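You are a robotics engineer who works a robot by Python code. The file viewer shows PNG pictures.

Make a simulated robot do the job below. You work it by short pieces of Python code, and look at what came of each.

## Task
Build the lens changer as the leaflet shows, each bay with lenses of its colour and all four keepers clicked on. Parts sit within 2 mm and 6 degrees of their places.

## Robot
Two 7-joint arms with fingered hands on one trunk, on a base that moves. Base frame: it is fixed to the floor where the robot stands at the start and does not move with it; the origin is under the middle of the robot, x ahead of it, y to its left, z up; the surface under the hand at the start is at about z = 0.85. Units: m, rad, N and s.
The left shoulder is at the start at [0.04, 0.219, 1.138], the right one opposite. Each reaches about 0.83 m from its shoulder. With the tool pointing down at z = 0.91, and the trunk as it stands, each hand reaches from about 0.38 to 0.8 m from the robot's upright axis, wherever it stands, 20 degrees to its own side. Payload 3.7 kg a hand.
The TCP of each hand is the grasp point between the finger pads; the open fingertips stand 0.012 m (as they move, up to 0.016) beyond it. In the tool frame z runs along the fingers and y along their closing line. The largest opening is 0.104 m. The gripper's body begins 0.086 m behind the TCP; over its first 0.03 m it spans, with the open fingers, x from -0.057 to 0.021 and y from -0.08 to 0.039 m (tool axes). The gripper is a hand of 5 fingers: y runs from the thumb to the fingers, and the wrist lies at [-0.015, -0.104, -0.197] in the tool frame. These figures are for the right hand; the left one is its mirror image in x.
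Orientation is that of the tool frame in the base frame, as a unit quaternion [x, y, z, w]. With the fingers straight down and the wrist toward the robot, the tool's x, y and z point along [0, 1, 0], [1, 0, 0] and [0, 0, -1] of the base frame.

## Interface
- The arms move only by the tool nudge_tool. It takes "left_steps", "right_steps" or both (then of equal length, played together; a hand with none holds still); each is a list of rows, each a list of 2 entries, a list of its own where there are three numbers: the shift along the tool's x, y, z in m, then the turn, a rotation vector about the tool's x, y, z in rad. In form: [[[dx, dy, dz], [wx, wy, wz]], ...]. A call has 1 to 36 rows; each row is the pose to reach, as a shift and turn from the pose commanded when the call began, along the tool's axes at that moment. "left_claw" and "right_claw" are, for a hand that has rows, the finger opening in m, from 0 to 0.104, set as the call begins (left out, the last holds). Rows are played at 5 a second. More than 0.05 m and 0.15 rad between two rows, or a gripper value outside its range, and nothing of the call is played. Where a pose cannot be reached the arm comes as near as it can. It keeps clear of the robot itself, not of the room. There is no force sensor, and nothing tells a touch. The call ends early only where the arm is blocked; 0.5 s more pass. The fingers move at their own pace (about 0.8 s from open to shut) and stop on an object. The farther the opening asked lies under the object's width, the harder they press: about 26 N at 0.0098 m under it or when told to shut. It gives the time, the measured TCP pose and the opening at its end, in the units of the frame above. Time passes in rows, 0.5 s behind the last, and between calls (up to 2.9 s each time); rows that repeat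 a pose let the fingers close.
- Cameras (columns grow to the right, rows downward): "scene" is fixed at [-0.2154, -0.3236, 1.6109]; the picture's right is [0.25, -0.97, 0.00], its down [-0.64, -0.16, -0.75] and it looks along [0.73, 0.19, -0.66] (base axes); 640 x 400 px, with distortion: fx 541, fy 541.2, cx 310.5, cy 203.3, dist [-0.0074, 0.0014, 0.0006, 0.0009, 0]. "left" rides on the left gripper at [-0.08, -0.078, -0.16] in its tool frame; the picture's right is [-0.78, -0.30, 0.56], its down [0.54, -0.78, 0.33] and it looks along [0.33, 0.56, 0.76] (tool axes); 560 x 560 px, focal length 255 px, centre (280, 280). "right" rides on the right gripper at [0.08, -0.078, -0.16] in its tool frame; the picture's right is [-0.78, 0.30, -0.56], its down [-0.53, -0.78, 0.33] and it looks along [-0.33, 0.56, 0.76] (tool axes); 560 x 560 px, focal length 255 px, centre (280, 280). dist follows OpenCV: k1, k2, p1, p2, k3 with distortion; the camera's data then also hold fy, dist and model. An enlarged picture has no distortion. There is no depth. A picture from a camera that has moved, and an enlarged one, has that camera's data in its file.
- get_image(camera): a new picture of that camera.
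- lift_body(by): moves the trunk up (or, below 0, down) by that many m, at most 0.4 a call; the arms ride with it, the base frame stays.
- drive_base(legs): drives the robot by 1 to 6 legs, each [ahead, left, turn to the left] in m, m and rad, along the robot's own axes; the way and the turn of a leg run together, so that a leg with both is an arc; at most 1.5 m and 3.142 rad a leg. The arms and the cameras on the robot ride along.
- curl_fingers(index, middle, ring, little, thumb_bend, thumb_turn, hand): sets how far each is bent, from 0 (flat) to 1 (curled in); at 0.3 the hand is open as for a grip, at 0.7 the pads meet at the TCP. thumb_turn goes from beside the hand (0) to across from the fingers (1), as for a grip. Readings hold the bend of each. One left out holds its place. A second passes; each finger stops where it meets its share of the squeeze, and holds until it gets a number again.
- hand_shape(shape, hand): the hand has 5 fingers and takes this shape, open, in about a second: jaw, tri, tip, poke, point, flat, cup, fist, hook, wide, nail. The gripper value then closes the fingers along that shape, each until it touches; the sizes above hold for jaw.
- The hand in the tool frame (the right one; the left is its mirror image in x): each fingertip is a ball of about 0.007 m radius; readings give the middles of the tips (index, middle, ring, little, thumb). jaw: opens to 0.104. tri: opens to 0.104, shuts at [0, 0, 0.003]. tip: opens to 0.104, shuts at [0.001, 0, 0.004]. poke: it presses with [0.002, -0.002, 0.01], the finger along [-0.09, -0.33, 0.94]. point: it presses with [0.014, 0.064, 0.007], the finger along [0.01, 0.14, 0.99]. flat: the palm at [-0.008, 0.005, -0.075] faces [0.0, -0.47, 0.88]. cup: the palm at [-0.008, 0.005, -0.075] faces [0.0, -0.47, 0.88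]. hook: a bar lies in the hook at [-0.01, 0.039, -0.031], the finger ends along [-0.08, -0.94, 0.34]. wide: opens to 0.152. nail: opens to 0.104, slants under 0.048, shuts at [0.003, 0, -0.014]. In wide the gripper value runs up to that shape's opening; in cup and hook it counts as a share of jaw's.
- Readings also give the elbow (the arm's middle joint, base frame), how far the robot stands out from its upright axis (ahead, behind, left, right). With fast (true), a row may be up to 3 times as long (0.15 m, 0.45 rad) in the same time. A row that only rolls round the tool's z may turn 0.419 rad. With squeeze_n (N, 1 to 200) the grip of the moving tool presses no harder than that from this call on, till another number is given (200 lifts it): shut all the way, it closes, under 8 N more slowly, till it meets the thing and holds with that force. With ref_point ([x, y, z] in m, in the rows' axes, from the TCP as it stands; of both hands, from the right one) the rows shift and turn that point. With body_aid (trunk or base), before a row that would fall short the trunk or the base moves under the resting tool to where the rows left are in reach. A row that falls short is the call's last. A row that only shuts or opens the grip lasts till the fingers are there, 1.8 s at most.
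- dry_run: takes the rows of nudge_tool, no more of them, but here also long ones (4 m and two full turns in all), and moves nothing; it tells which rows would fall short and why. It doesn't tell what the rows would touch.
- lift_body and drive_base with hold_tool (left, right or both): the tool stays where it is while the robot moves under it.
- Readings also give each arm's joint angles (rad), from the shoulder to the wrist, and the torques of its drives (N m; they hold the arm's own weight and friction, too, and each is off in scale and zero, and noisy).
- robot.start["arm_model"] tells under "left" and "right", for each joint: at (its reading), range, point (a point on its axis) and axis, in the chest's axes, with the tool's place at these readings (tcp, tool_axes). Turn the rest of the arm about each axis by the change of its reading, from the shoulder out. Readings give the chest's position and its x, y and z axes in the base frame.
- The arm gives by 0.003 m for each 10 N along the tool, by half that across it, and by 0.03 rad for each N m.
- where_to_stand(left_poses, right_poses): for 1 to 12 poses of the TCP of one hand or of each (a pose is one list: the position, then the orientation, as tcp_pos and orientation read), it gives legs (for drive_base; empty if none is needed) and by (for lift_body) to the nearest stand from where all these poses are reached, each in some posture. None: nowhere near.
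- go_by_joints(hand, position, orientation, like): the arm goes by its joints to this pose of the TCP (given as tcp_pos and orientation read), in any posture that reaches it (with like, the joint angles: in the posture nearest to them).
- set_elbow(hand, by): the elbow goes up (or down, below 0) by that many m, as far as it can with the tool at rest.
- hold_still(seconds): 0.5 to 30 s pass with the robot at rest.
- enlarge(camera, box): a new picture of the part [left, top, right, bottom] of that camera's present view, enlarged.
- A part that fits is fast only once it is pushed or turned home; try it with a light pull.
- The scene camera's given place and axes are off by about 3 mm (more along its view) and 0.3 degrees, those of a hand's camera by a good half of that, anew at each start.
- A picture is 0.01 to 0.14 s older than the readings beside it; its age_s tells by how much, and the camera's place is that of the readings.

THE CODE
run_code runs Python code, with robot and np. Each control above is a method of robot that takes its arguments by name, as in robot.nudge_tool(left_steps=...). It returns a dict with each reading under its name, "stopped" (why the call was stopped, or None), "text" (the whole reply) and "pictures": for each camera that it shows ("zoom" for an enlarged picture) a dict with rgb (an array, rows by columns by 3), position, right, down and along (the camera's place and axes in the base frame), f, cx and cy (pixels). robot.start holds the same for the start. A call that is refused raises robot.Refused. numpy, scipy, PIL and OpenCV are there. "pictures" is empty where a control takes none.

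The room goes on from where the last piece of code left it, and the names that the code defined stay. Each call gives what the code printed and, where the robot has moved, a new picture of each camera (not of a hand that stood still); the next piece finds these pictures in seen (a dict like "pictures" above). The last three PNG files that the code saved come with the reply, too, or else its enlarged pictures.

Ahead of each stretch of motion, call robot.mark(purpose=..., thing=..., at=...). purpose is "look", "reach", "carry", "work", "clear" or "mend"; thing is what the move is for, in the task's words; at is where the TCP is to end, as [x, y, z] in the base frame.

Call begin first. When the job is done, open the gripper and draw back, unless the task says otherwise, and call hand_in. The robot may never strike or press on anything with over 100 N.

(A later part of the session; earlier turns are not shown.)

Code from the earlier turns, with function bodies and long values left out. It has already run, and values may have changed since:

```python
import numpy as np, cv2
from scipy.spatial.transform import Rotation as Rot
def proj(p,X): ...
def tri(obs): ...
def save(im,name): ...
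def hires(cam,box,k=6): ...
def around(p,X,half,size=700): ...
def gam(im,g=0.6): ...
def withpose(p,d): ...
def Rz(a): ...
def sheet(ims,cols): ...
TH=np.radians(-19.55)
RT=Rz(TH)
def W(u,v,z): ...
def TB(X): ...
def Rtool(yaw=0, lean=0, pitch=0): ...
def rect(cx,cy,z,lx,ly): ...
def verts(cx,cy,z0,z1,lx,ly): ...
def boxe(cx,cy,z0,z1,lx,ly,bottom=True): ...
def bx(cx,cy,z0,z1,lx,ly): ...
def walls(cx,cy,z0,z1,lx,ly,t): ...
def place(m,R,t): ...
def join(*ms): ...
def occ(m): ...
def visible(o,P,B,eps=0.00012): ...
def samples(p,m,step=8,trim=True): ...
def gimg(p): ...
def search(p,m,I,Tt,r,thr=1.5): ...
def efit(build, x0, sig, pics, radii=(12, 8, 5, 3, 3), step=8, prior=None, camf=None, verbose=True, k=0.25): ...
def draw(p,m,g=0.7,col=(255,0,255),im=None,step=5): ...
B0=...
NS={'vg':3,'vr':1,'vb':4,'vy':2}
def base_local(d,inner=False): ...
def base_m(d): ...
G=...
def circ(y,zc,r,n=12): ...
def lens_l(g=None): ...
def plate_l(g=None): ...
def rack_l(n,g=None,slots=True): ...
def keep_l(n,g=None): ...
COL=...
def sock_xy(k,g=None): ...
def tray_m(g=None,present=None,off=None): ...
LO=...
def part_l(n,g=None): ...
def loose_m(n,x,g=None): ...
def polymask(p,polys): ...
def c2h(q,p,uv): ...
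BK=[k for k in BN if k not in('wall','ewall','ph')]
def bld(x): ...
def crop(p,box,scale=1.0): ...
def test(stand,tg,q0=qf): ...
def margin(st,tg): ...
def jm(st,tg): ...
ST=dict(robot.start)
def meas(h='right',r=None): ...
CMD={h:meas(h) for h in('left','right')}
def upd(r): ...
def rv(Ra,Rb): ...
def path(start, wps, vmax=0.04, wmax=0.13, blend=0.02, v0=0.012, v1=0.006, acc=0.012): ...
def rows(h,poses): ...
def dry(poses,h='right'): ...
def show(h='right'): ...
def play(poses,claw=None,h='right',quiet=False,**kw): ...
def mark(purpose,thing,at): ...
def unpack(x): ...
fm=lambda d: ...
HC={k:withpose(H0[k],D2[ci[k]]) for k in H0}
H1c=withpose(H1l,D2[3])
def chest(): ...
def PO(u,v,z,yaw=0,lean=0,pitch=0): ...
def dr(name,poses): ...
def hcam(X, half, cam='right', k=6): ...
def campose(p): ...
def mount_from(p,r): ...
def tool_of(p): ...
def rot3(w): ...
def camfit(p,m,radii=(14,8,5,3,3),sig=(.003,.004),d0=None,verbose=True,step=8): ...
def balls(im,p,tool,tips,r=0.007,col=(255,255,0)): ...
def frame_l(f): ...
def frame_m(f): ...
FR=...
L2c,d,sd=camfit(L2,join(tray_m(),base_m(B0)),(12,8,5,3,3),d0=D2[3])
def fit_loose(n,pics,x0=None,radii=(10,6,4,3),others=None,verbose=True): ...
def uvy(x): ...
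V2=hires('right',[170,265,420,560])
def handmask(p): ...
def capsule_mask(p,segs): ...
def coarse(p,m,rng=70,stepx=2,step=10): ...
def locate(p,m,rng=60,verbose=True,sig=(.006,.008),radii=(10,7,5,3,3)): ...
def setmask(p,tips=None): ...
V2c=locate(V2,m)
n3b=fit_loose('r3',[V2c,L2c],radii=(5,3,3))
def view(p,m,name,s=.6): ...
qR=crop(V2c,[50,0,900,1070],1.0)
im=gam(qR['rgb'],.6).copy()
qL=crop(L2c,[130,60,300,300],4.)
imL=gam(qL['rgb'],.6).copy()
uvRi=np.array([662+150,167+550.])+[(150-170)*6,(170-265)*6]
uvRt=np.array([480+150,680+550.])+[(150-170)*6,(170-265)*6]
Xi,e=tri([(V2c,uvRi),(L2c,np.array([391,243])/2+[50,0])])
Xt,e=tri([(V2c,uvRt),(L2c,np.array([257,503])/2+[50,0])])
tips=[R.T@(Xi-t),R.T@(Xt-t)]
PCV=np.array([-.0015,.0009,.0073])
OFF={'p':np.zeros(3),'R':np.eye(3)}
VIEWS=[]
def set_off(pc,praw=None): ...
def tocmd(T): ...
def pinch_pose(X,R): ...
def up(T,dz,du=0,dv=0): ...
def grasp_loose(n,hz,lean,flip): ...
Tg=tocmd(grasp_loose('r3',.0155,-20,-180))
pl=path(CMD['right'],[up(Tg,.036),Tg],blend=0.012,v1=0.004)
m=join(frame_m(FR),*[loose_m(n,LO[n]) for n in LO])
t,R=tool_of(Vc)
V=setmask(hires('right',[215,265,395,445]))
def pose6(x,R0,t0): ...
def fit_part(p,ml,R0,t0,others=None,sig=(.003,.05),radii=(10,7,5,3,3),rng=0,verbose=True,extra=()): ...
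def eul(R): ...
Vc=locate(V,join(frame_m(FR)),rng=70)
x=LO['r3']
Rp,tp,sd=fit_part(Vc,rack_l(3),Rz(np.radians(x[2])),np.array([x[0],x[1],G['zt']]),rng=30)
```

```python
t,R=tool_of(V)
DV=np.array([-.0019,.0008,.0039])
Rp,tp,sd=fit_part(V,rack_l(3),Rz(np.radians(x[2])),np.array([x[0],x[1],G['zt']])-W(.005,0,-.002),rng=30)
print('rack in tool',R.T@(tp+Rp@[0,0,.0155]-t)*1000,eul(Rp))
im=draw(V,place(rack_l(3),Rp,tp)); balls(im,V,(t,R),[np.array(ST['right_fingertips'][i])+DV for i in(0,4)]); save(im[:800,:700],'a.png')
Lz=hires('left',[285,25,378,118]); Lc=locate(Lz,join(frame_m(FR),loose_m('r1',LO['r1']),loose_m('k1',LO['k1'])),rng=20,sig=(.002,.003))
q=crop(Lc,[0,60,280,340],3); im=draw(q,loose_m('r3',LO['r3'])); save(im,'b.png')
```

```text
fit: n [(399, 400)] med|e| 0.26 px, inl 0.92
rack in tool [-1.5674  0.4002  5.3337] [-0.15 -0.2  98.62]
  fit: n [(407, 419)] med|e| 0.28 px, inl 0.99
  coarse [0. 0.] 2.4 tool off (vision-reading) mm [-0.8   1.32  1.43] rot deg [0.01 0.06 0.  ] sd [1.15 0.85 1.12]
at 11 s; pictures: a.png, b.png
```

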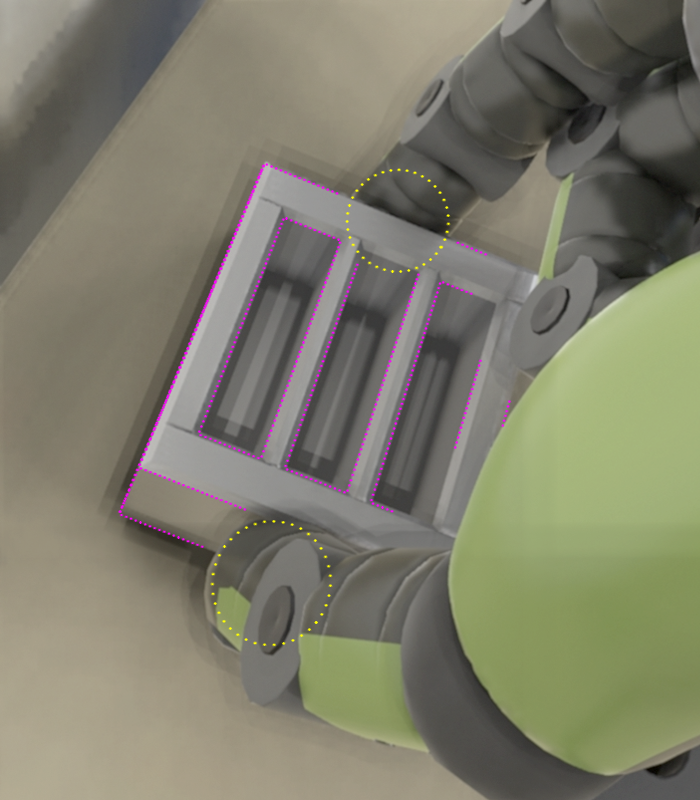

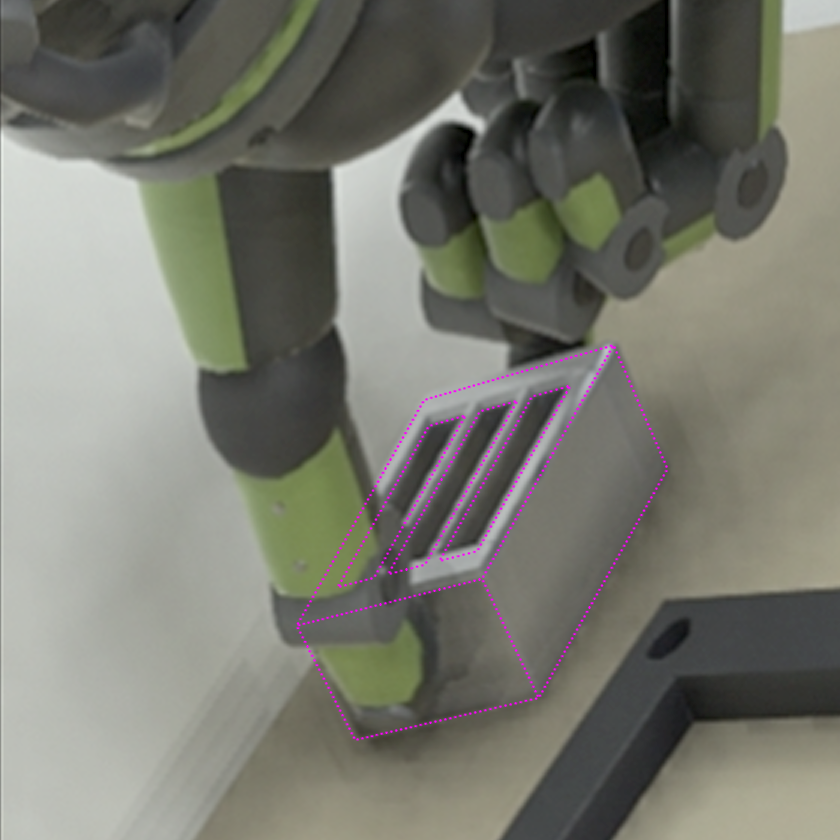

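```python
def inhand(p,Rp,tp):
    t,R=tool_of(p); return R.T@Rp,R.T@(tp-t)
def tool_for(Hd,Rd,td):
    R=Rd@Hd[0].T; return td-R@Hd[1],R
def RB(): return Rz(TH+B0['yaw'])
def bpos(x,y,z): return W(B0['u'],B0['v'],B0['z'])+RB()@np.array([x,y,z])
BAY={3:'vg',1:'vr',4:'vb',2:'vy'}
def flipped(Hd):
    # use the part's 180 degree symmetry so that its x runs along the tool's +y
    return (Hd[0]@Rz(np.pi),Hd[1]) if Hd[0][1,0]<0 else Hd
HD=flipped(inhand(V,Rp,tp))
OFF['p']=W(.001,.001,0); OFF['R']=np.eye(3)
Th=tocmd(tool_for(HD,RB(),bpos(0,B0['vg'],.009+.014))); print(TB(Th[0]))
c0=CMD['right']
mark('carry','3-slot rack into the green bay',Th[0]-[0,0,.023])
w1=up(c0,.075,-.015); w2=up(Th,.05,.01)
pl=path(c0,[w1,w2,Th],blend=0.035,v0=.006)
dry(pl); r=play(pl)
V=setmask(hires('right',[170,215,430,480]))
PLACED={}
def world(skip=()):
    return join(base_m(B0),*[place(v[0],v[1],v[2]) for k,v in PLACED.items() if k not in skip])
def held(p,Hd,ml):
    t,R=tool_of(p); return place(ml,R@Hd[0],t+R@Hd[1])
Vc=locate(V,join(world(),occ(held(V,HD,rack_l(3)))),rng=70); set_off(Vc,V)
t,R=tool_of(Vc); Rp,tp,sd=fit_part(Vc,rack_l(3),R@HD[0],t+R@HD[1],rng=16); print('rack',TB(tp)*1000,eul(Rp),'bay',TB(bpos(0,B0['vg'],0))*1000)
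view(Vc,join(world(),place(rack_l(3),Rp,tp)),'a.png',.7)
```

```text
[0.3188 0.1909 0.9021]
19 rows; every row is in reach
right fingertips at the last pose, as now bent (base frame): [[0.389, 0.066, 0.899], [0.353, 0.05, 0.948], [0.343, 0.035, 0.95], [0.338, 0.024, 0.951], [0.339, 0.084, 0.899]]
t 15.7 right uvz [318.6086 191.1347 902.9   ] err [-0.1765  0.1979  0.8187] rot err deg [ 0.07  0.18 -0.31] gap 0.0372 q [ 1.61  0.09 -1.8   2.16 -2.32  1.69 -0.56]
  fit: n [(880, 1068)] med|e| 0.52 px, inl 0.77
  coarse [10.  8.] 1.73 tool off (vision-reading) mm [ 1.39  2.33 -3.66] rot deg [ 0.13 -0.43 -0.23] sd [0.23 0.25 0.13]
  OFF mm [ 0.68  2.94 -1.3 ] deg [ 0.12 -0.39 -0.4 ]
  fit: n [(393, 404)] med|e| 0.48 px, inl 0.95
rack [320.3169 194.1638 879.7613] [-0.15 -0.72 -0.01] bay [320.226  192.2839 858.036 ]
at 16 s; pictures: scene, right, a.png
```

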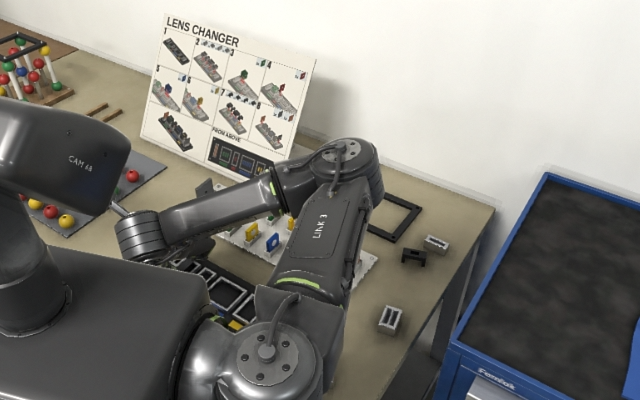

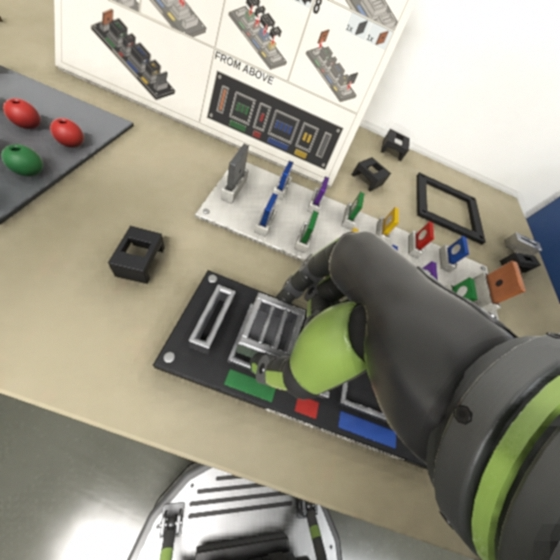

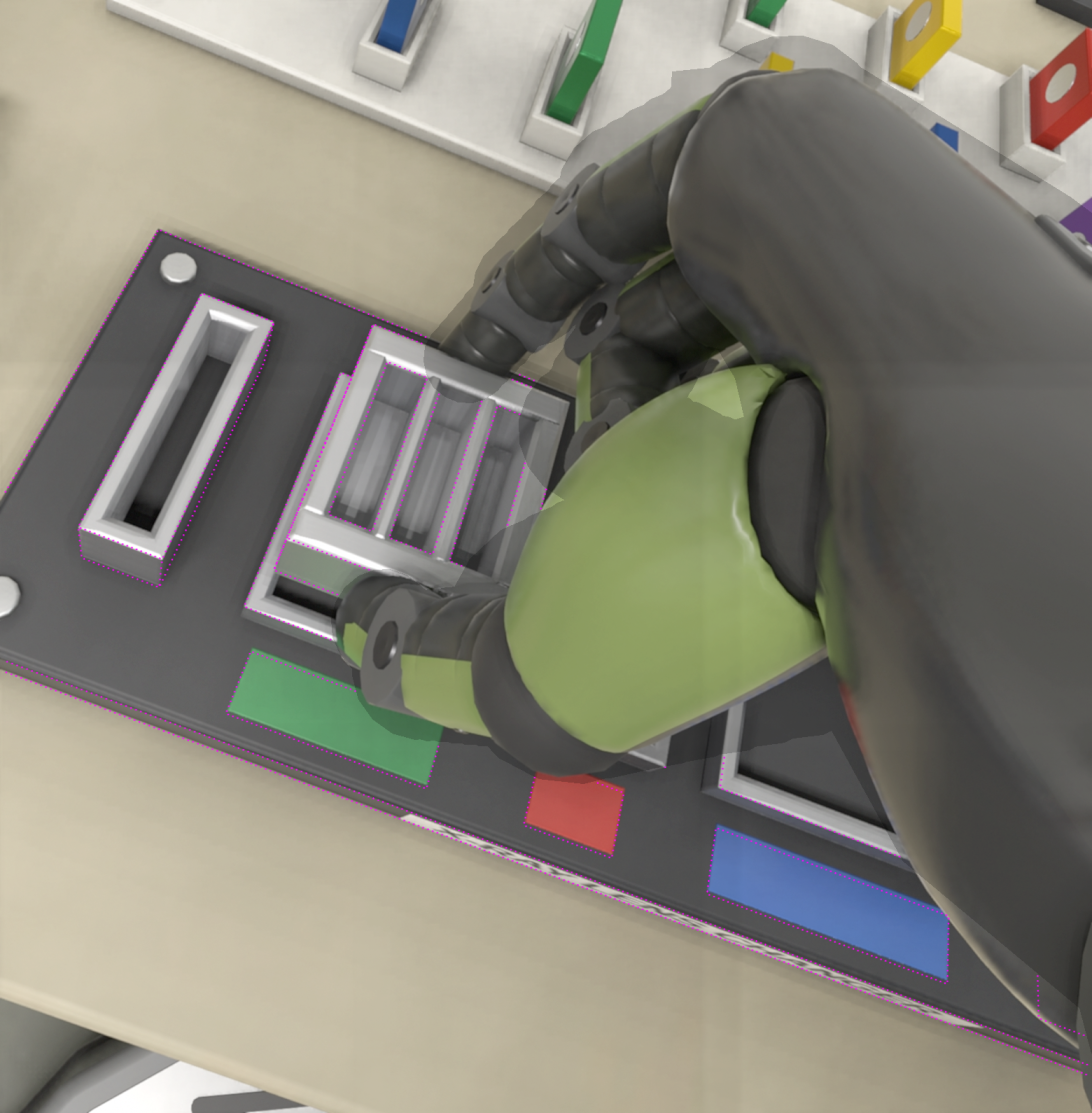

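```python
Lz=hires('left',[330,95,470,240])
def rhand_mask(p,T,tips=None):
    tips=np.array(tips if tips is not None else ST['right_fingertips']); t,R=T; w=lambda x:t+R@(np.array(x)+DV)
    i,th=tips[0],tips[4]; ty=th[1]
    segs=[(w(th),w(th+[0,-.008,-.016]),.009),(w(th+[0,-.008,-.016]),w([0,ty*.6-.021,-.042]),.011),(w([0,ty*.6-.019,-.05]),w([0,-.03,-.085]),.018),
          (w(i),w(i+[.002,.008,-.018]),.009),(w(i+[.002,.008,-.018]),w([.006,i[1]*.5+.025,-.045]),.011),(w([.006,i[1]*.5+.025,-.045]),w([.008,.03,-.08]),.013),
          (w([-.01,.006,-.035]),w([-.01,.03,-.04]),.013),(w([-.01,.006,-.035]),w([-.04,.0,-.05]),.014),(w([-.018,0,-.08]),w([-.015,-.06,-.14]),.045),(w([-.015,-.06,-.14]),w([-.015,-.104,-.197]),.06),(w([.0,-.09,-.18]),w([.08,-.082,-.168]),.026)]
    p['mask']=capsule_mask(p,segs); return p
rhand_mask(Lz,tool_of(Vc))
Lc=locate(Lz,join(world(),tray_m(),occ(place(rack_l(3),Rp,tp))),rng=20,sig=(.002,.003))
R2,t2,sd=fit_part(Vc,rack_l(3),Rp,tp,extra=[Lc],radii=(6,4,3,3)); print('rack 2 views',TB(t2)*1000,eul(R2),sd*1000)
view(Lc,join(world(),place(rack_l(3),R2,t2)),'a.png',1)
# refine base model with all views
BK2=[k for k in BK if k not in('u','v','z','yaw')]
bviews=[HC['scene'],HC['left'],H1c,Vc]
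rk=occ(place(rack_l(3),R2,t2))
def bl(x):
    b=dict(B0); b.update(zip(BK2,x[24:])); return base_m(b)
Vm=dict(Vc); mm=np.zeros(Vc['mask'].shape,np.uint8); cv2.fillConvexPoly(mm,cv2.convexHull(proj(Vc,place(rack_l(3),R2,t2)[0].reshape(-1,3)).astype(np.int32)),1); Vm['mask']=Vc['mask']|(cv2.dilate(mm,np.ones((9,9),np.uint8))>0); bviews[3]=Vm
x,sd=efit(bl,np.r_[np.zeros(24),[B0[k] for k in BK2]],np.r_[([.0003]*3+[.0004]*3)*3,[.003]*3+[.006]*3,[.001]*len(BK2)],bviews,(5,4,3,3),camf=lambda x,i,p:withpose(p,x[6*i:6*i+6]))
print(x[:24].reshape(4,6)*1000); bn=dict(zip(BK2,x[24:])); print(fm(bn))
view(crop(withpose(Vc,x[18:24]),[0,300,1400,1500]),bl(x),'b.png',1)
```

```text
fit: n [(998, 1038)] med|e| 0.54 px, inl 0.80
  coarse [-2. -4.] 2.32 tool off (vision-reading) mm [-2.48  0.98  1.56] rot deg [0.06 0.   0.08] sd [0.37 0.28 0.55]
  fit: n [(401, 404), (175, 178)] med|e| 0.41 px, inl 0.95
rack 2 views [320.0673 194.1504 880.1001] [-0.25 -0.43 -0.03] [0.09   0.0501 0.0975 2.2417 3.3371 1.3378]
  fit: n [(445, 448), (1591, 1595), (1066, 1162), (874, 1065)] med|e| 0.29 px, inl 0.88
[[-0.0599 -0.0352  0.0337  0.0192 -0.0379 -0.0106]
 [-0.0047 -0.0083 -0.1175  0.1358 -0.0134 -0.0201]
 [ 0.0297  0.0198 -0.0711 -0.0412  0.0455  0.0509]
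 [-0.0397 -0.0518 -0.0237  0.3512 -0.2978  0.031 ]]
vg=78.68 vr=29.32 vb=-25.55 vy=-85.93 w0=16.01 pitch=11.07 len=53.27 rimh=9.13 ve0=127.97 ve1=-129.75 elen=53.33 ew=16.01 eh=19.19 lab_u=-37.68 lab_l=11.90 lab_w0=7.12 pl=96.61 pw0=155.15 pw1=-155.03
at 16 s; pictures: a.png, b.png
```

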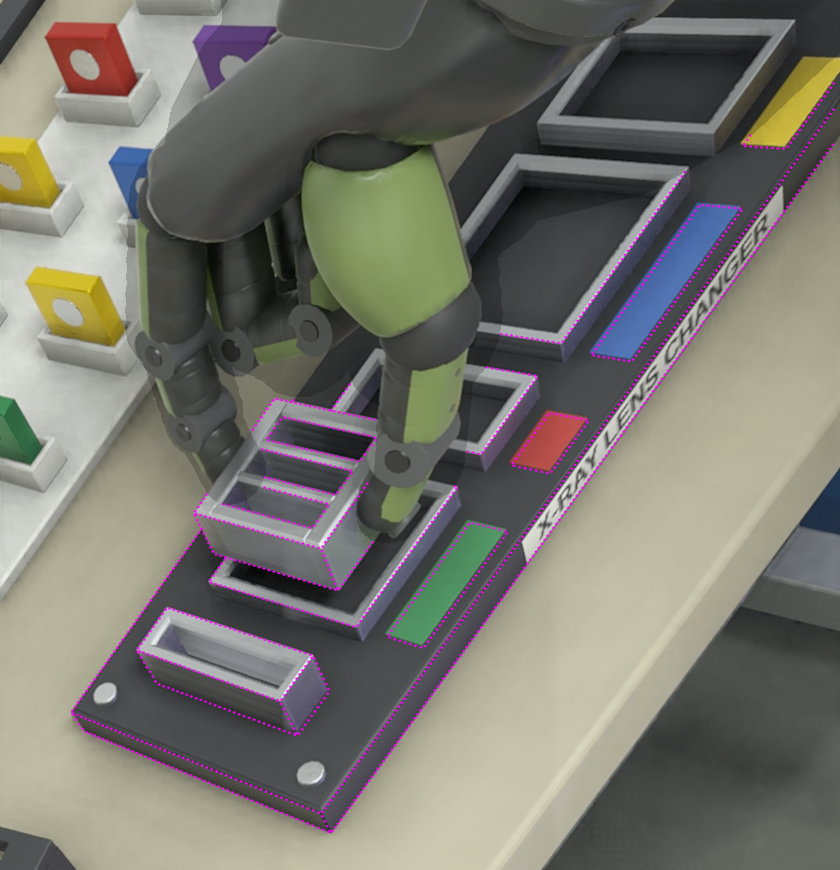

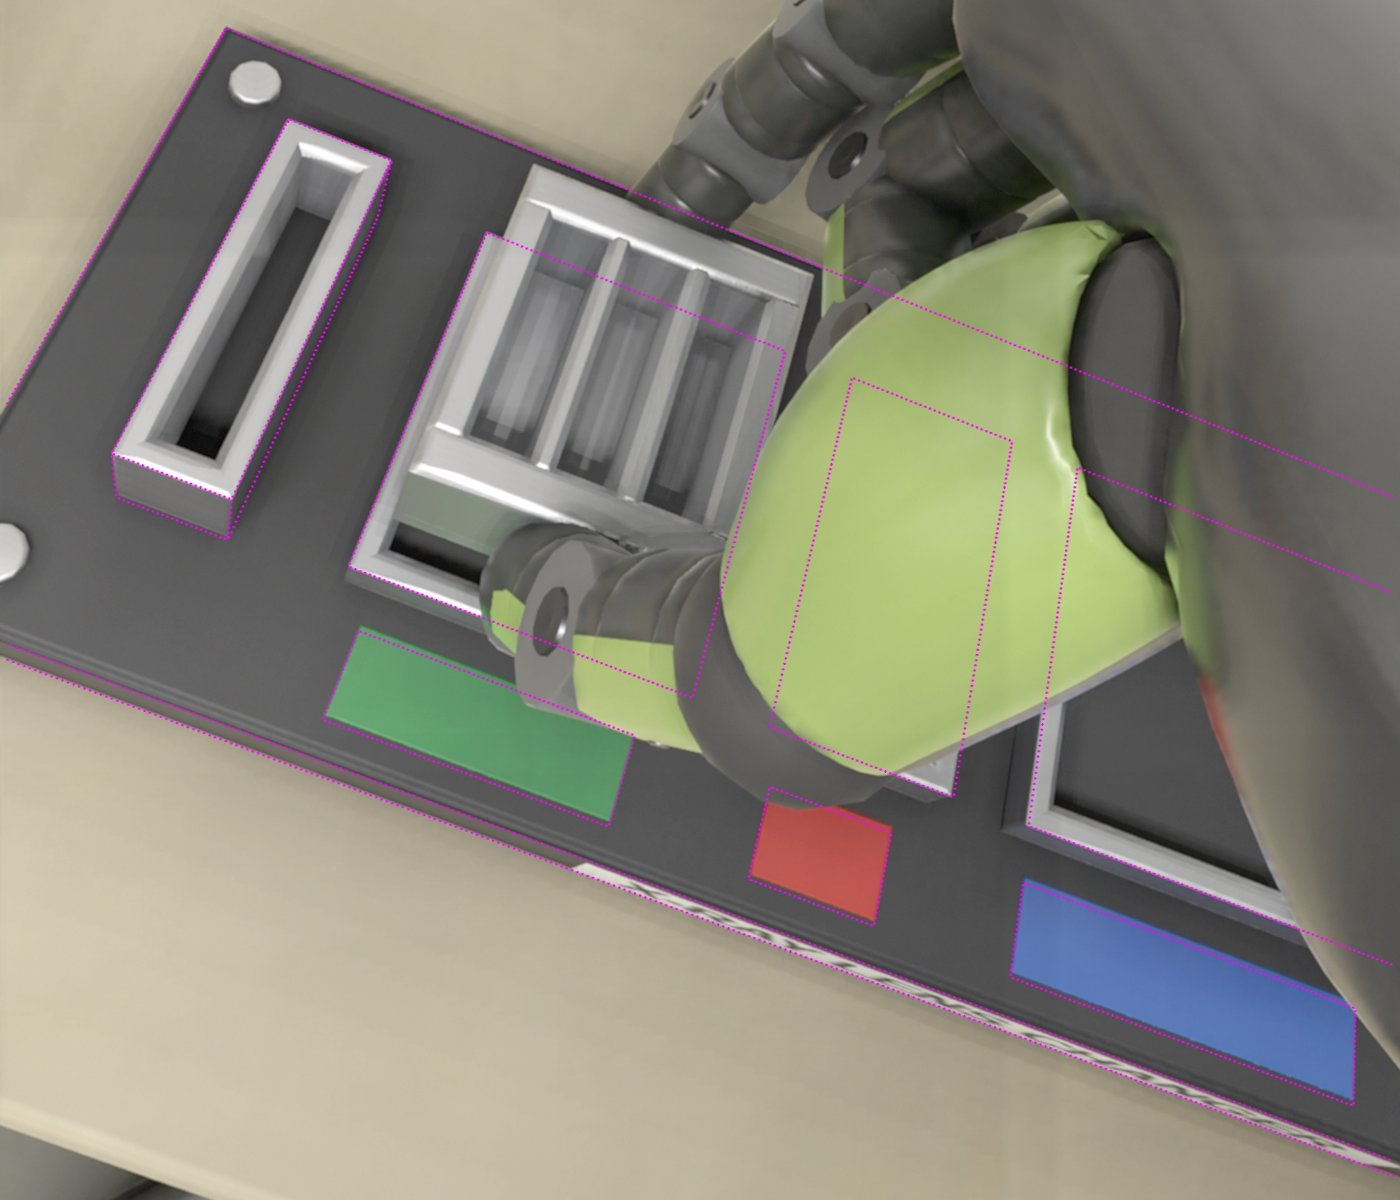

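```python
B0.update(bn); B0['lab_z']=.0006; B0['pz']=0.0; B0['pu']=0.0
def base_local(d,inner=False):
    S=[];B=[]
    for k,n in NS.items():
        w=d['w0']+n*d['pitch']; S+=rect(0,d[k],d['rimh'],d['len'],w); B+=walls(0,d[k],0,d['rimh'],d['len'],w,d['wall'])
        S+=rect(d['lab_u'],d[k],d['lab_z'],d['lab_l'],d['lab_w0']+n*d['pitch'])
    for k in('ve0','ve1'):
        S+=boxe(0,d[k],0,d['eh'],d['elen'],d['ew'],False); B+=walls(0,d[k],0,d['eh'],d['elen'],d['ew'],d['wall'])
    c=(d['pw0']+d['pw1'])/2; w=d['pw0']-d['pw1']
    S+=boxe(d['pu'],c,-d['ph'],d['pz'],d['pl'],w); B+=[bx(d['pu'],c,-d['ph'],min(d['pz'],d['lab_z']-.0002),d['pl'],w)]
    return np.array(S),B
BK2=[k for k in BK if k not in('u','v','z','yaw')]+['lab_z','pz','pu']
def addmask(p,m,pad=5):
    q=dict(p); mm=np.zeros(p['rgb'].shape[:2],np.uint8); cv2.fillConvexPoly(mm,cv2.convexHull(proj(p,m[0].reshape(-1,3)).astype(np.int32)),1)
    q['mask']=(cv2.dilate(mm,np.ones((2*pad+1,)*2,np.uint8))>0)|(p['mask'] if p.get('mask') is not None else False); return q
bviews=[HC['scene'],HC['left'],H1c,addmask(Vc,place(rack_l(3),R2,t2)),addmask(Lc,place(rack_l(3),R2,t2))]
def bl(x):
    b=dict(B0); b.update(zip(BK2,x[30:])); return base_m(b)
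x0=np.r_[np.zeros(30),[B0[k] for k in BK2]]
x,sd=efit(bl,x0,np.r_[([.0005]*3+[.0005]*3)*3,([.003]*3+[.006]*3)*2,[.001]*len(BK2)],bviews,(8,7,6,5,4,3,3),camf=lambda x,i,p:withpose(p,x[6*i:6*i+6]))
print(x[:30].reshape(5,6)*1000); bn=dict(zip(BK2,x[30:])); print(fm(bn))
view(crop(withpose(Vc,x[18:24]),[0,300,1400,1500]),bl(x),'b.png',1)
```

```text
fit: n [(425, 428), (1509, 1509), (1097, 1108), (987, 1004), (617, 617)] med|e| 0.26 px, inl 0.96
[[-0.1746 -0.1078 -0.0207 -0.0914  0.1186 -0.0585]
 [ 0.0086  0.0058 -0.1934 -0.1806  0.0476  0.1378]
 [ 0.1694  0.1165 -0.1799  0.0539  0.4885 -0.1169]
 [ 0.6718  0.0047  0.6845  0.0087  4.4618 -0.0557]
 [ 1.895   0.7768  0.5088 -0.9593  4.5414 -0.6524]]
vg=78.60 vr=29.26 vb=-25.64 vy=-86.05 w0=16.03 pitch=11.07 len=53.31 rimh=8.74 ve0=127.96 ve1=-129.90 elen=53.40 ew=16.06 eh=18.82 lab_u=-37.38 lab_l=12.01 lab_w0=7.06 pl=97.20 pw0=155.32 pw1=-154.92 lab_z=1.13 pz=-1.01 pu=0.04
at 16 s; pictures: b.png
```

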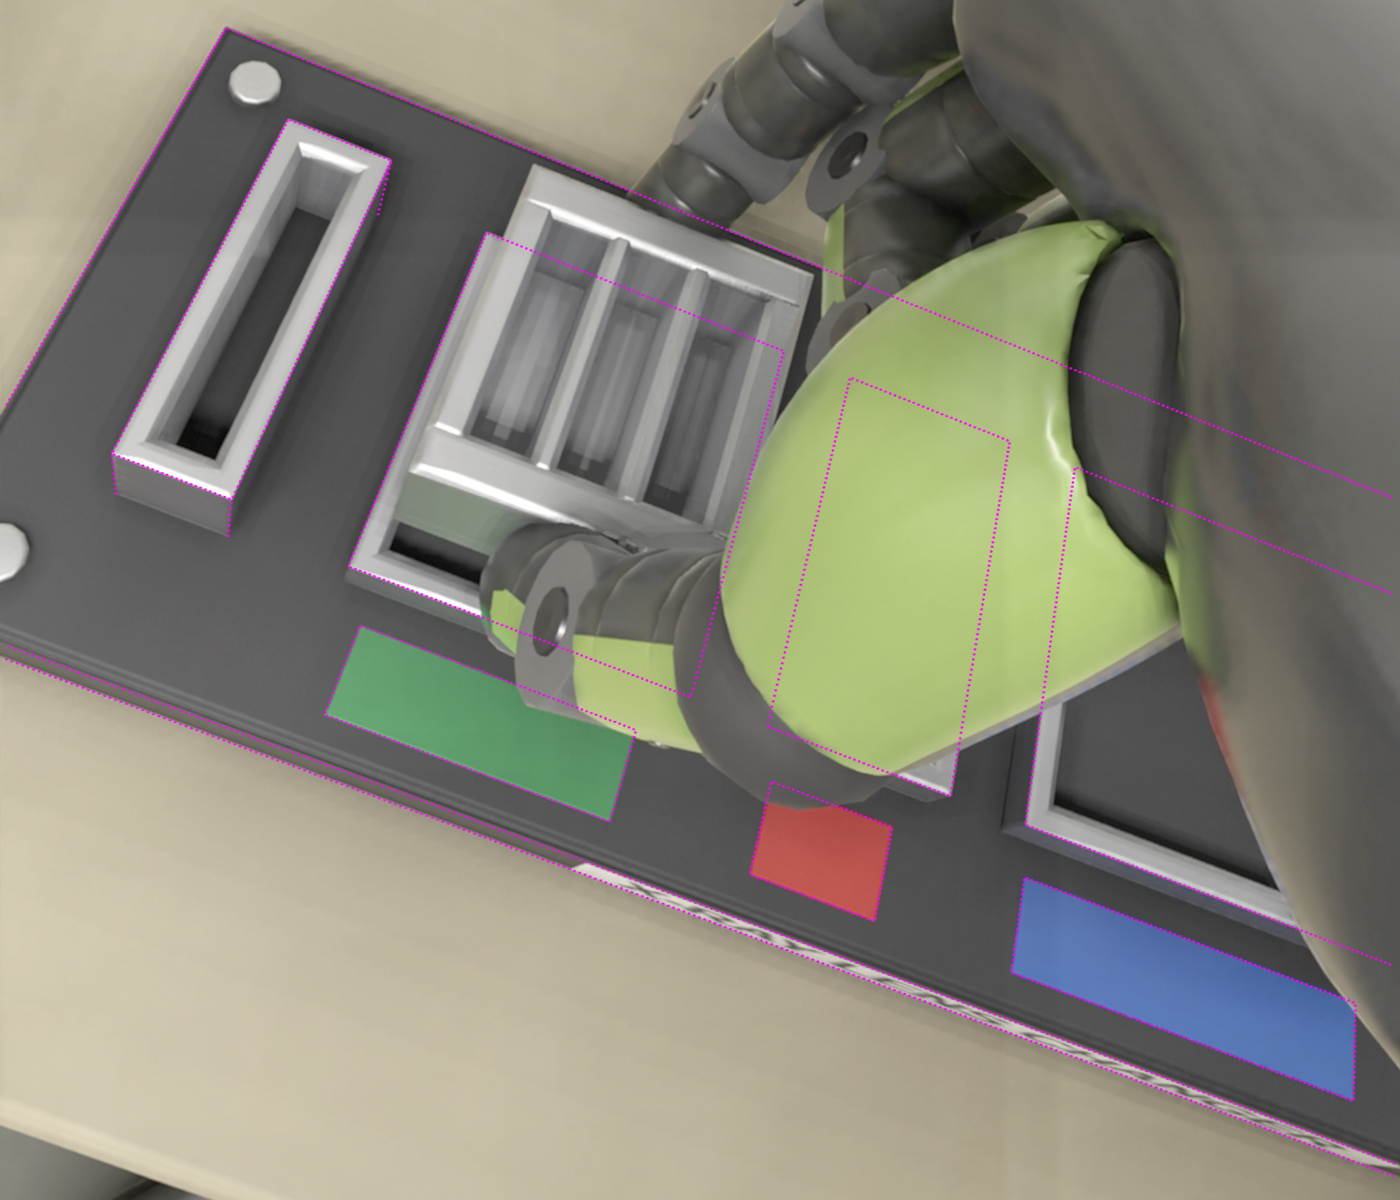

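```python
B0.update(bn); ZS=.0007   # seat height over the model plate
Vc=withpose(Vc,x[18:24]); Lc=withpose(Lc,x[24:30]); set_off(Vc,V)
Rp,tp,sd=fit_part(Vc,rack_l(3),R2,t2,extra=[Lc],radii=(8,6,4,3,3)); print('rack',TB(tp)*1000,eul(Rp),'bay',TB(bpos(0,B0['vg'],0))*1000)
HD=inhand(Vc,Rp,tp)
def T_at(R,t): return tocmd(tool_for(HD,R,t))
T1=T_at(RB(),bpos(0,B0['vg'],.013)); T2=T_at(RB(),bpos(0,B0['vg'],ZS))
pl=path(CMD['right'],[T1],v0=.004,v1=.003,vmax=.005)+path(T1,[T2],v0=.003,v1=.002,vmax=.004)
r=play(pl)
def look(Hd,ml,wm=None,box=(175,235,400,450),left=True,name='a.png',rng=40,prng=16,lbox=None):
    global V,Vc,Lc
    wm=wm if wm is not None else world()
    V=setmask(hires('right',box))
    V0=withoff(V)
    Vc=locate(V0,join(wm,occ(held(V0,Hd,ml))) if ml is not None else wm,rng=rng); set_off(Vc,V)
    t,R=tool_of(Vc); ex=[]; Rp=tp=None
    if ml is not None:
        Rp,tp,sd=fit_part(Vc,ml,R@Hd[0],t+R@Hd[1],others=wm,rng=prng); print('  part (right cam)',(TB(tp)*1000).round(2),eul(Rp))
    if left:
        Lc=leftlook(t+R@PCV,join(wm,occ(place(ml,Rp,tp))) if ml is not None else wm,(t,R))
        if ml is not None:
            Rp,tp,sd=fit_part(Vc,ml,Rp,tp,others=wm,extra=[Lc],radii=(6,4,3,3)); print('  part (both)     ',(TB(tp)*1000).round(2),eul(Rp),'sd',(sd*1000).round(2))
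    m=join(wm,place(ml,Rp,tp)) if ml is not None else wm
    a=draw(around(Vc,t+R@PCV,.055,800),m)
    save(sheet([a,draw(around(Lc,t+R@PCV,.06,800),m)],2) if left else a,name)
    return Rp,tp
def withoff(p):
    # reading-based camera shifted to where command + known offset put it
    t,R=tool_of(p); return withpose(p,np.r_[CMD['right'][0]+OFF['p']-t,0,0,0])
def leftlook(X,m,T,half=66):
    p=robot.get_image(camera='left')['pictures']['left']; uv=proj(p,X)
    L=rhand_mask(hires('left',[uv[0]-half,uv[1]-half,uv[0]+half,uv[1]+half]),T)
    return locate(L,join(m,tray_m(present=INTRAY)),rng=30,sig=(.003,.004),verbose=False)
INTRAY=list(COL)+['grey','orange']
Rp,tp=look(HD,rack_l(3))
```

```text
OFF mm [ 0.57  2.9  -0.92] deg [ 0.04 -0.15 -0.41]
  fit: n [(388, 405), (176, 178)] med|e| 0.35 px, inl 0.96
rack [320.4852 194.0795 879.5298] [-0.25 -0.77 -0.03] bay [320.226  192.2658 858.036 ]
t 17.2 right uvz [319.1501 189.3108 882.7   ] err [0.3329 0.2799 1.4006] rot err deg [ 0.07 -0.06 -0.26] gap 0.0372 q [ 1.58  0.1  -1.84  2.15 -2.36  1.66 -0.55]
  fit: n [(873, 884)] med|e| 0.27 px, inl 0.92
  coarse [-2.  0.] 2.76 tool off (vision-reading) mm [ 0.1  -0.24  0.61] rot deg [-0.15 -0.01 -0.16] sd [0.16 0.22 0.1 ]
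  OFF mm [ 0.67  2.66 -0.31] deg [-0.15 -0.18 -0.32]
  fit: n [(377, 386)] med|e| 0.33 px, inl 0.96
  part (right cam) [319.76 192.04 860.72] [-0.02  0.21 -0.19]
  fit: n [(379, 388), (144, 145)] med|e| 0.31 px, inl 0.96
  part (both)      [320.18 192.04 860.04] [ 0.04 -0.2  -0.17] sd [0.09 0.05 0.11 2.02 3.46 1.29]
at 17 s; pictures: scene, right, a.png
```

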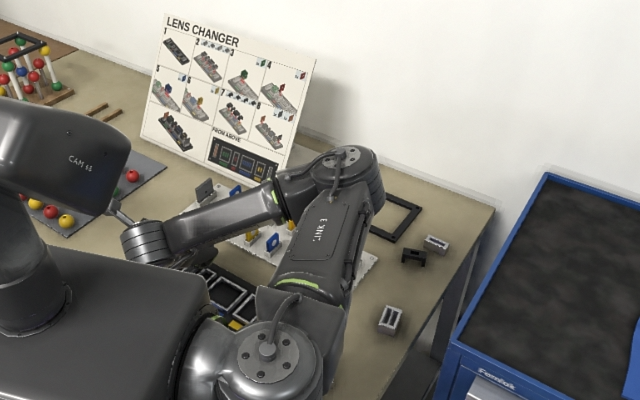

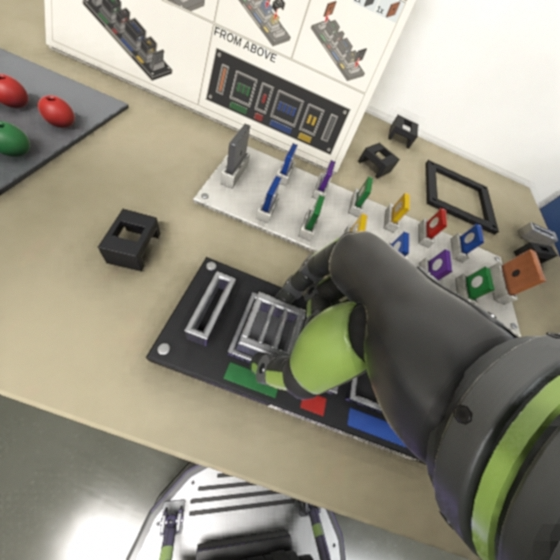

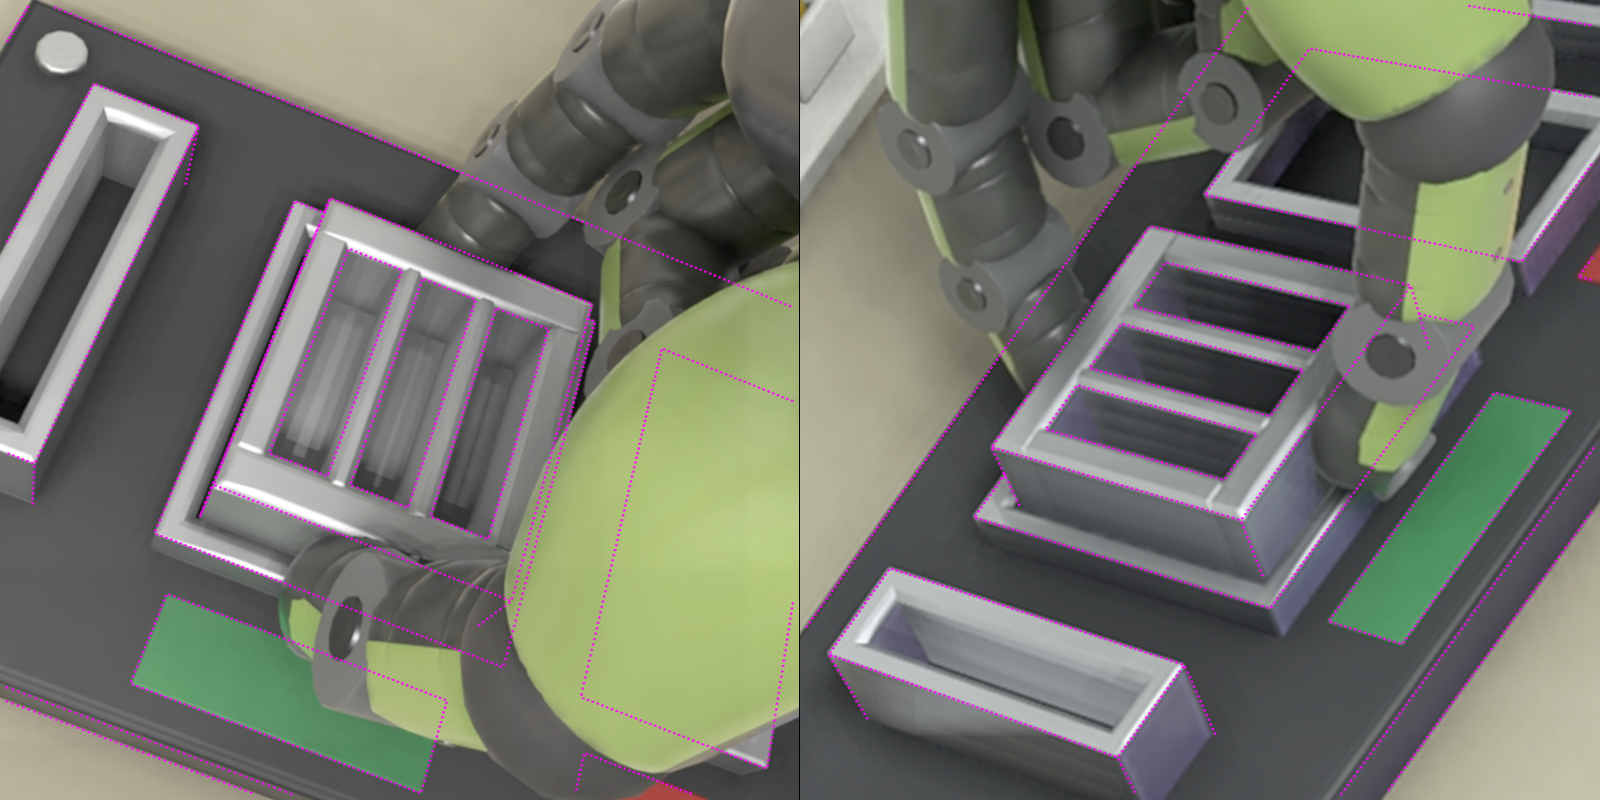

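```python
mark('clear','3-slot rack in the green bay',CMD['right'][0])
HD=inhand(Vc,Rp,tp)
r=play([CMD['right']],claw=0.056)
Rp,tp=look(HD,rack_l(3))
```

```text
t 18.5 right uvz [319.1563 188.9946 880.9   ] err [ 0.339  -0.0363 -0.3994] rot err deg [-0.1  -0.07 -0.32] gap 0.0566 q [ 1.58  0.1  -1.85  2.15 -2.36  1.66 -0.55]
  fit: n [(811, 824)] med|e| 0.27 px, inl 0.93
  coarse [-2. -4.] 2.33 tool off (vision-reading) mm [-0.09 -0.34 -0.89] rot deg [-0.04 -0.08 -0.34] sd [0.16 0.21 0.11]
  OFF mm [ 0.58  2.32 -1.2 ] deg [-0.19 -0.14 -0.37]
  fit: n [(439, 464)] med|e| 0.27 px, inl 0.90
  part (right cam) [319.98 191.96 860.28] [ 0.01 -0.17 -0.13]
  fit: n [(437, 464), (169, 169)] med|e| 0.29 px, inl 0.93
  part (both)      [320.08 191.95 860.11] [ 0.   -0.23 -0.11] sd [0.08 0.04 0.1  1.89 2.84 1.22]
at 18 s; pictures: scene, right, a.png
```

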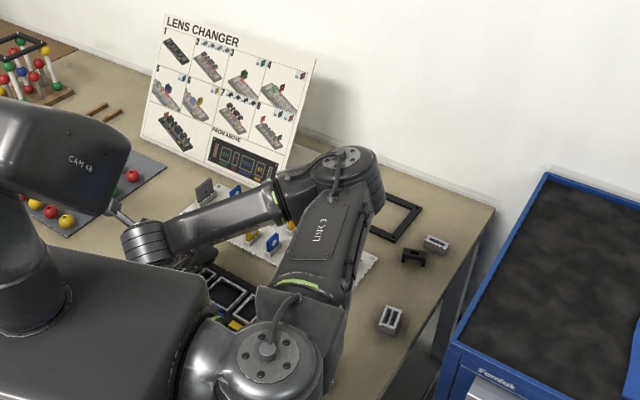

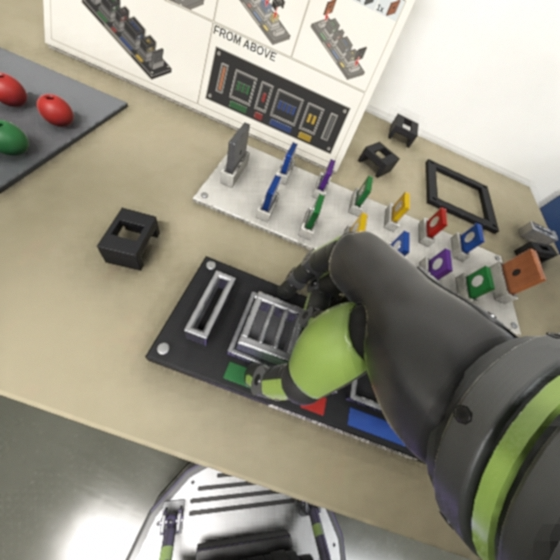

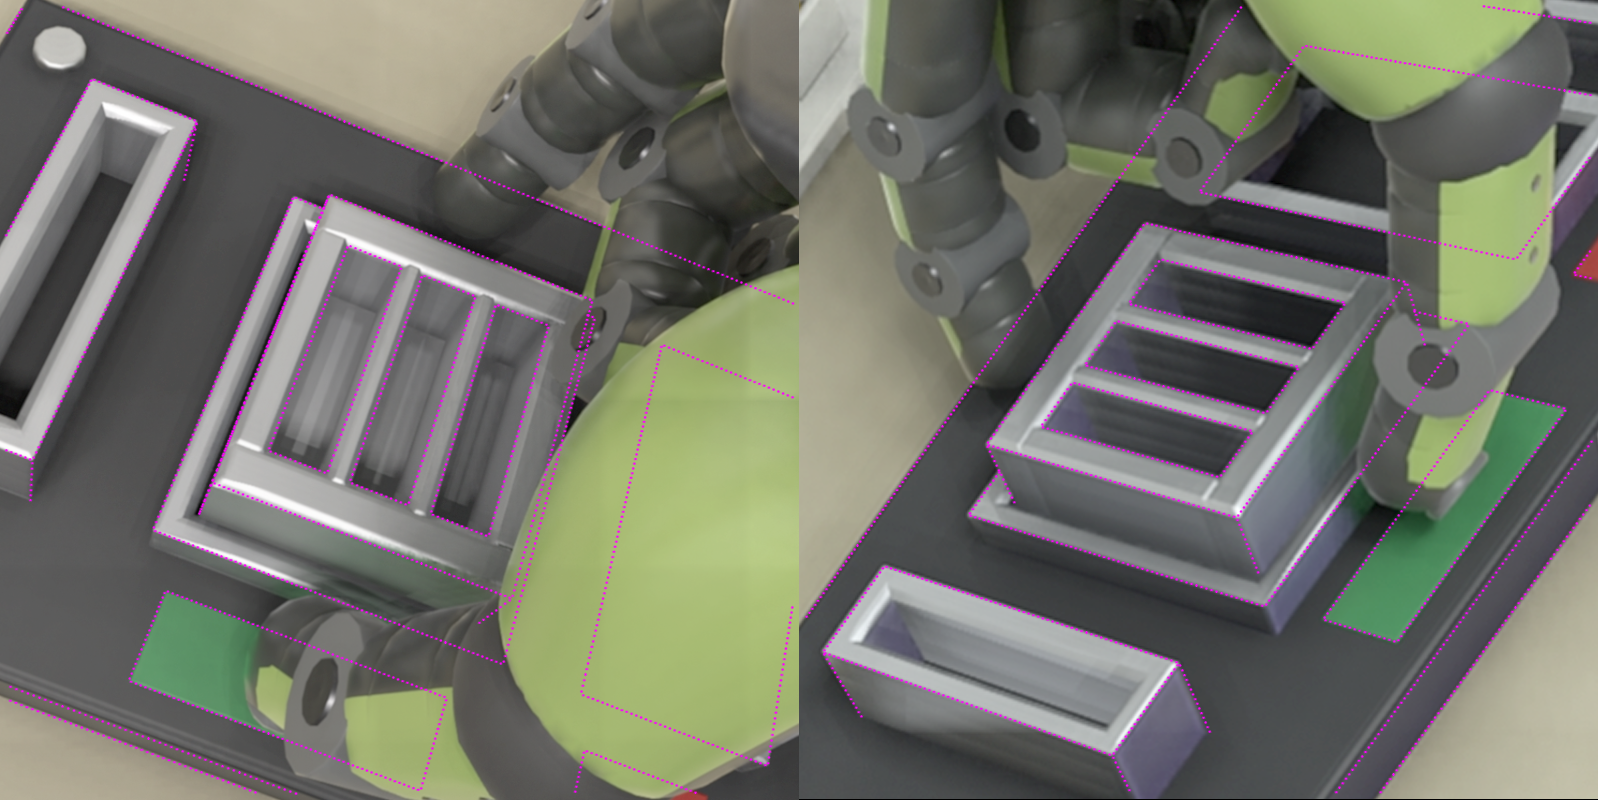

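```python
Vw=setmask(hires('right',[100,150,330,420])); Vw=withoff(Vw)
wm=join(world(),occ(place(rack_l(3),Rp,tp)))
Vwc=locate(Vw,wm,rng=20)
Lw=rhand_mask(hires('left',[270,150,440,270]),tool_of(Vc)); Lwc=locate(Lw,wm,rng=30,sig=(.003,.004))
KK=['zt','kl','kw0','kh','kleg','kgap','kwl','kww0']
def bk(x):
    g=dict(G); g.update(zip(KK,x[3:])); return loose_m('k2',[x[0],x[1],np.degrees(x[2])],g)
x,sd=efit(bk,np.r_[LO['k2'][0],LO['k2'][1],np.radians(LO['k2'][2]),[G[k] for k in KK]],[.003,.003,.05]+[.002]*8,[Vwc,Lwc,HC['scene'],H1c],(10,7,5,3,3),5)
print(fm(dict(zip(KK,x[3:]))),sd[3:]*1000); KF=dict(zip(KK,x[3:]))
Xk=np.array([x[0],x[1],.857]); Xb=bpos(-.048,.14,-.005)
save(sheet([draw(around(Vwc,Xk,.035,700),bk(x),.5),draw(around(Lwc,Xk,.035,700),bk(x),.5),draw(around(Vwc,Xb,.03,700),world(),.5),draw(around(Lwc,Xb,.03,700),world(),.5)],2),'a.png')
```

```text
fit: n [(656, 662)] med|e| 0.32 px, inl 0.95
  coarse [0. 0.] 2.66 tool off (vision-reading) mm [-0.05 -0.02  0.35] rot deg [-0.11  0.05 -0.3 ] sd [0.19 0.22 0.14]
  fit: n [(418, 418)] med|e| 0.25 px, inl 0.94
  coarse [-2. -4.] 2.57 tool off (vision-reading) mm [-1.61  2.05  1.28] rot deg [-0.1   0.18  0.03] sd [0.88 0.81 0.89]
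  fit: n [(444, 444), (166, 168), (164, 164), (167, 168)] med|e| 0.31 px, inl 0.95
zt=846.02 kl=44.02 kw0=6.63 kh=23.51 kleg=6.04 kgap=13.37 kwl=16.22 kww0=-2.31 [0.1104 0.0565 0.043  0.0853 0.0839 0.1495 0.0859 0.0866]
at 18 s; pictures: a.png
```

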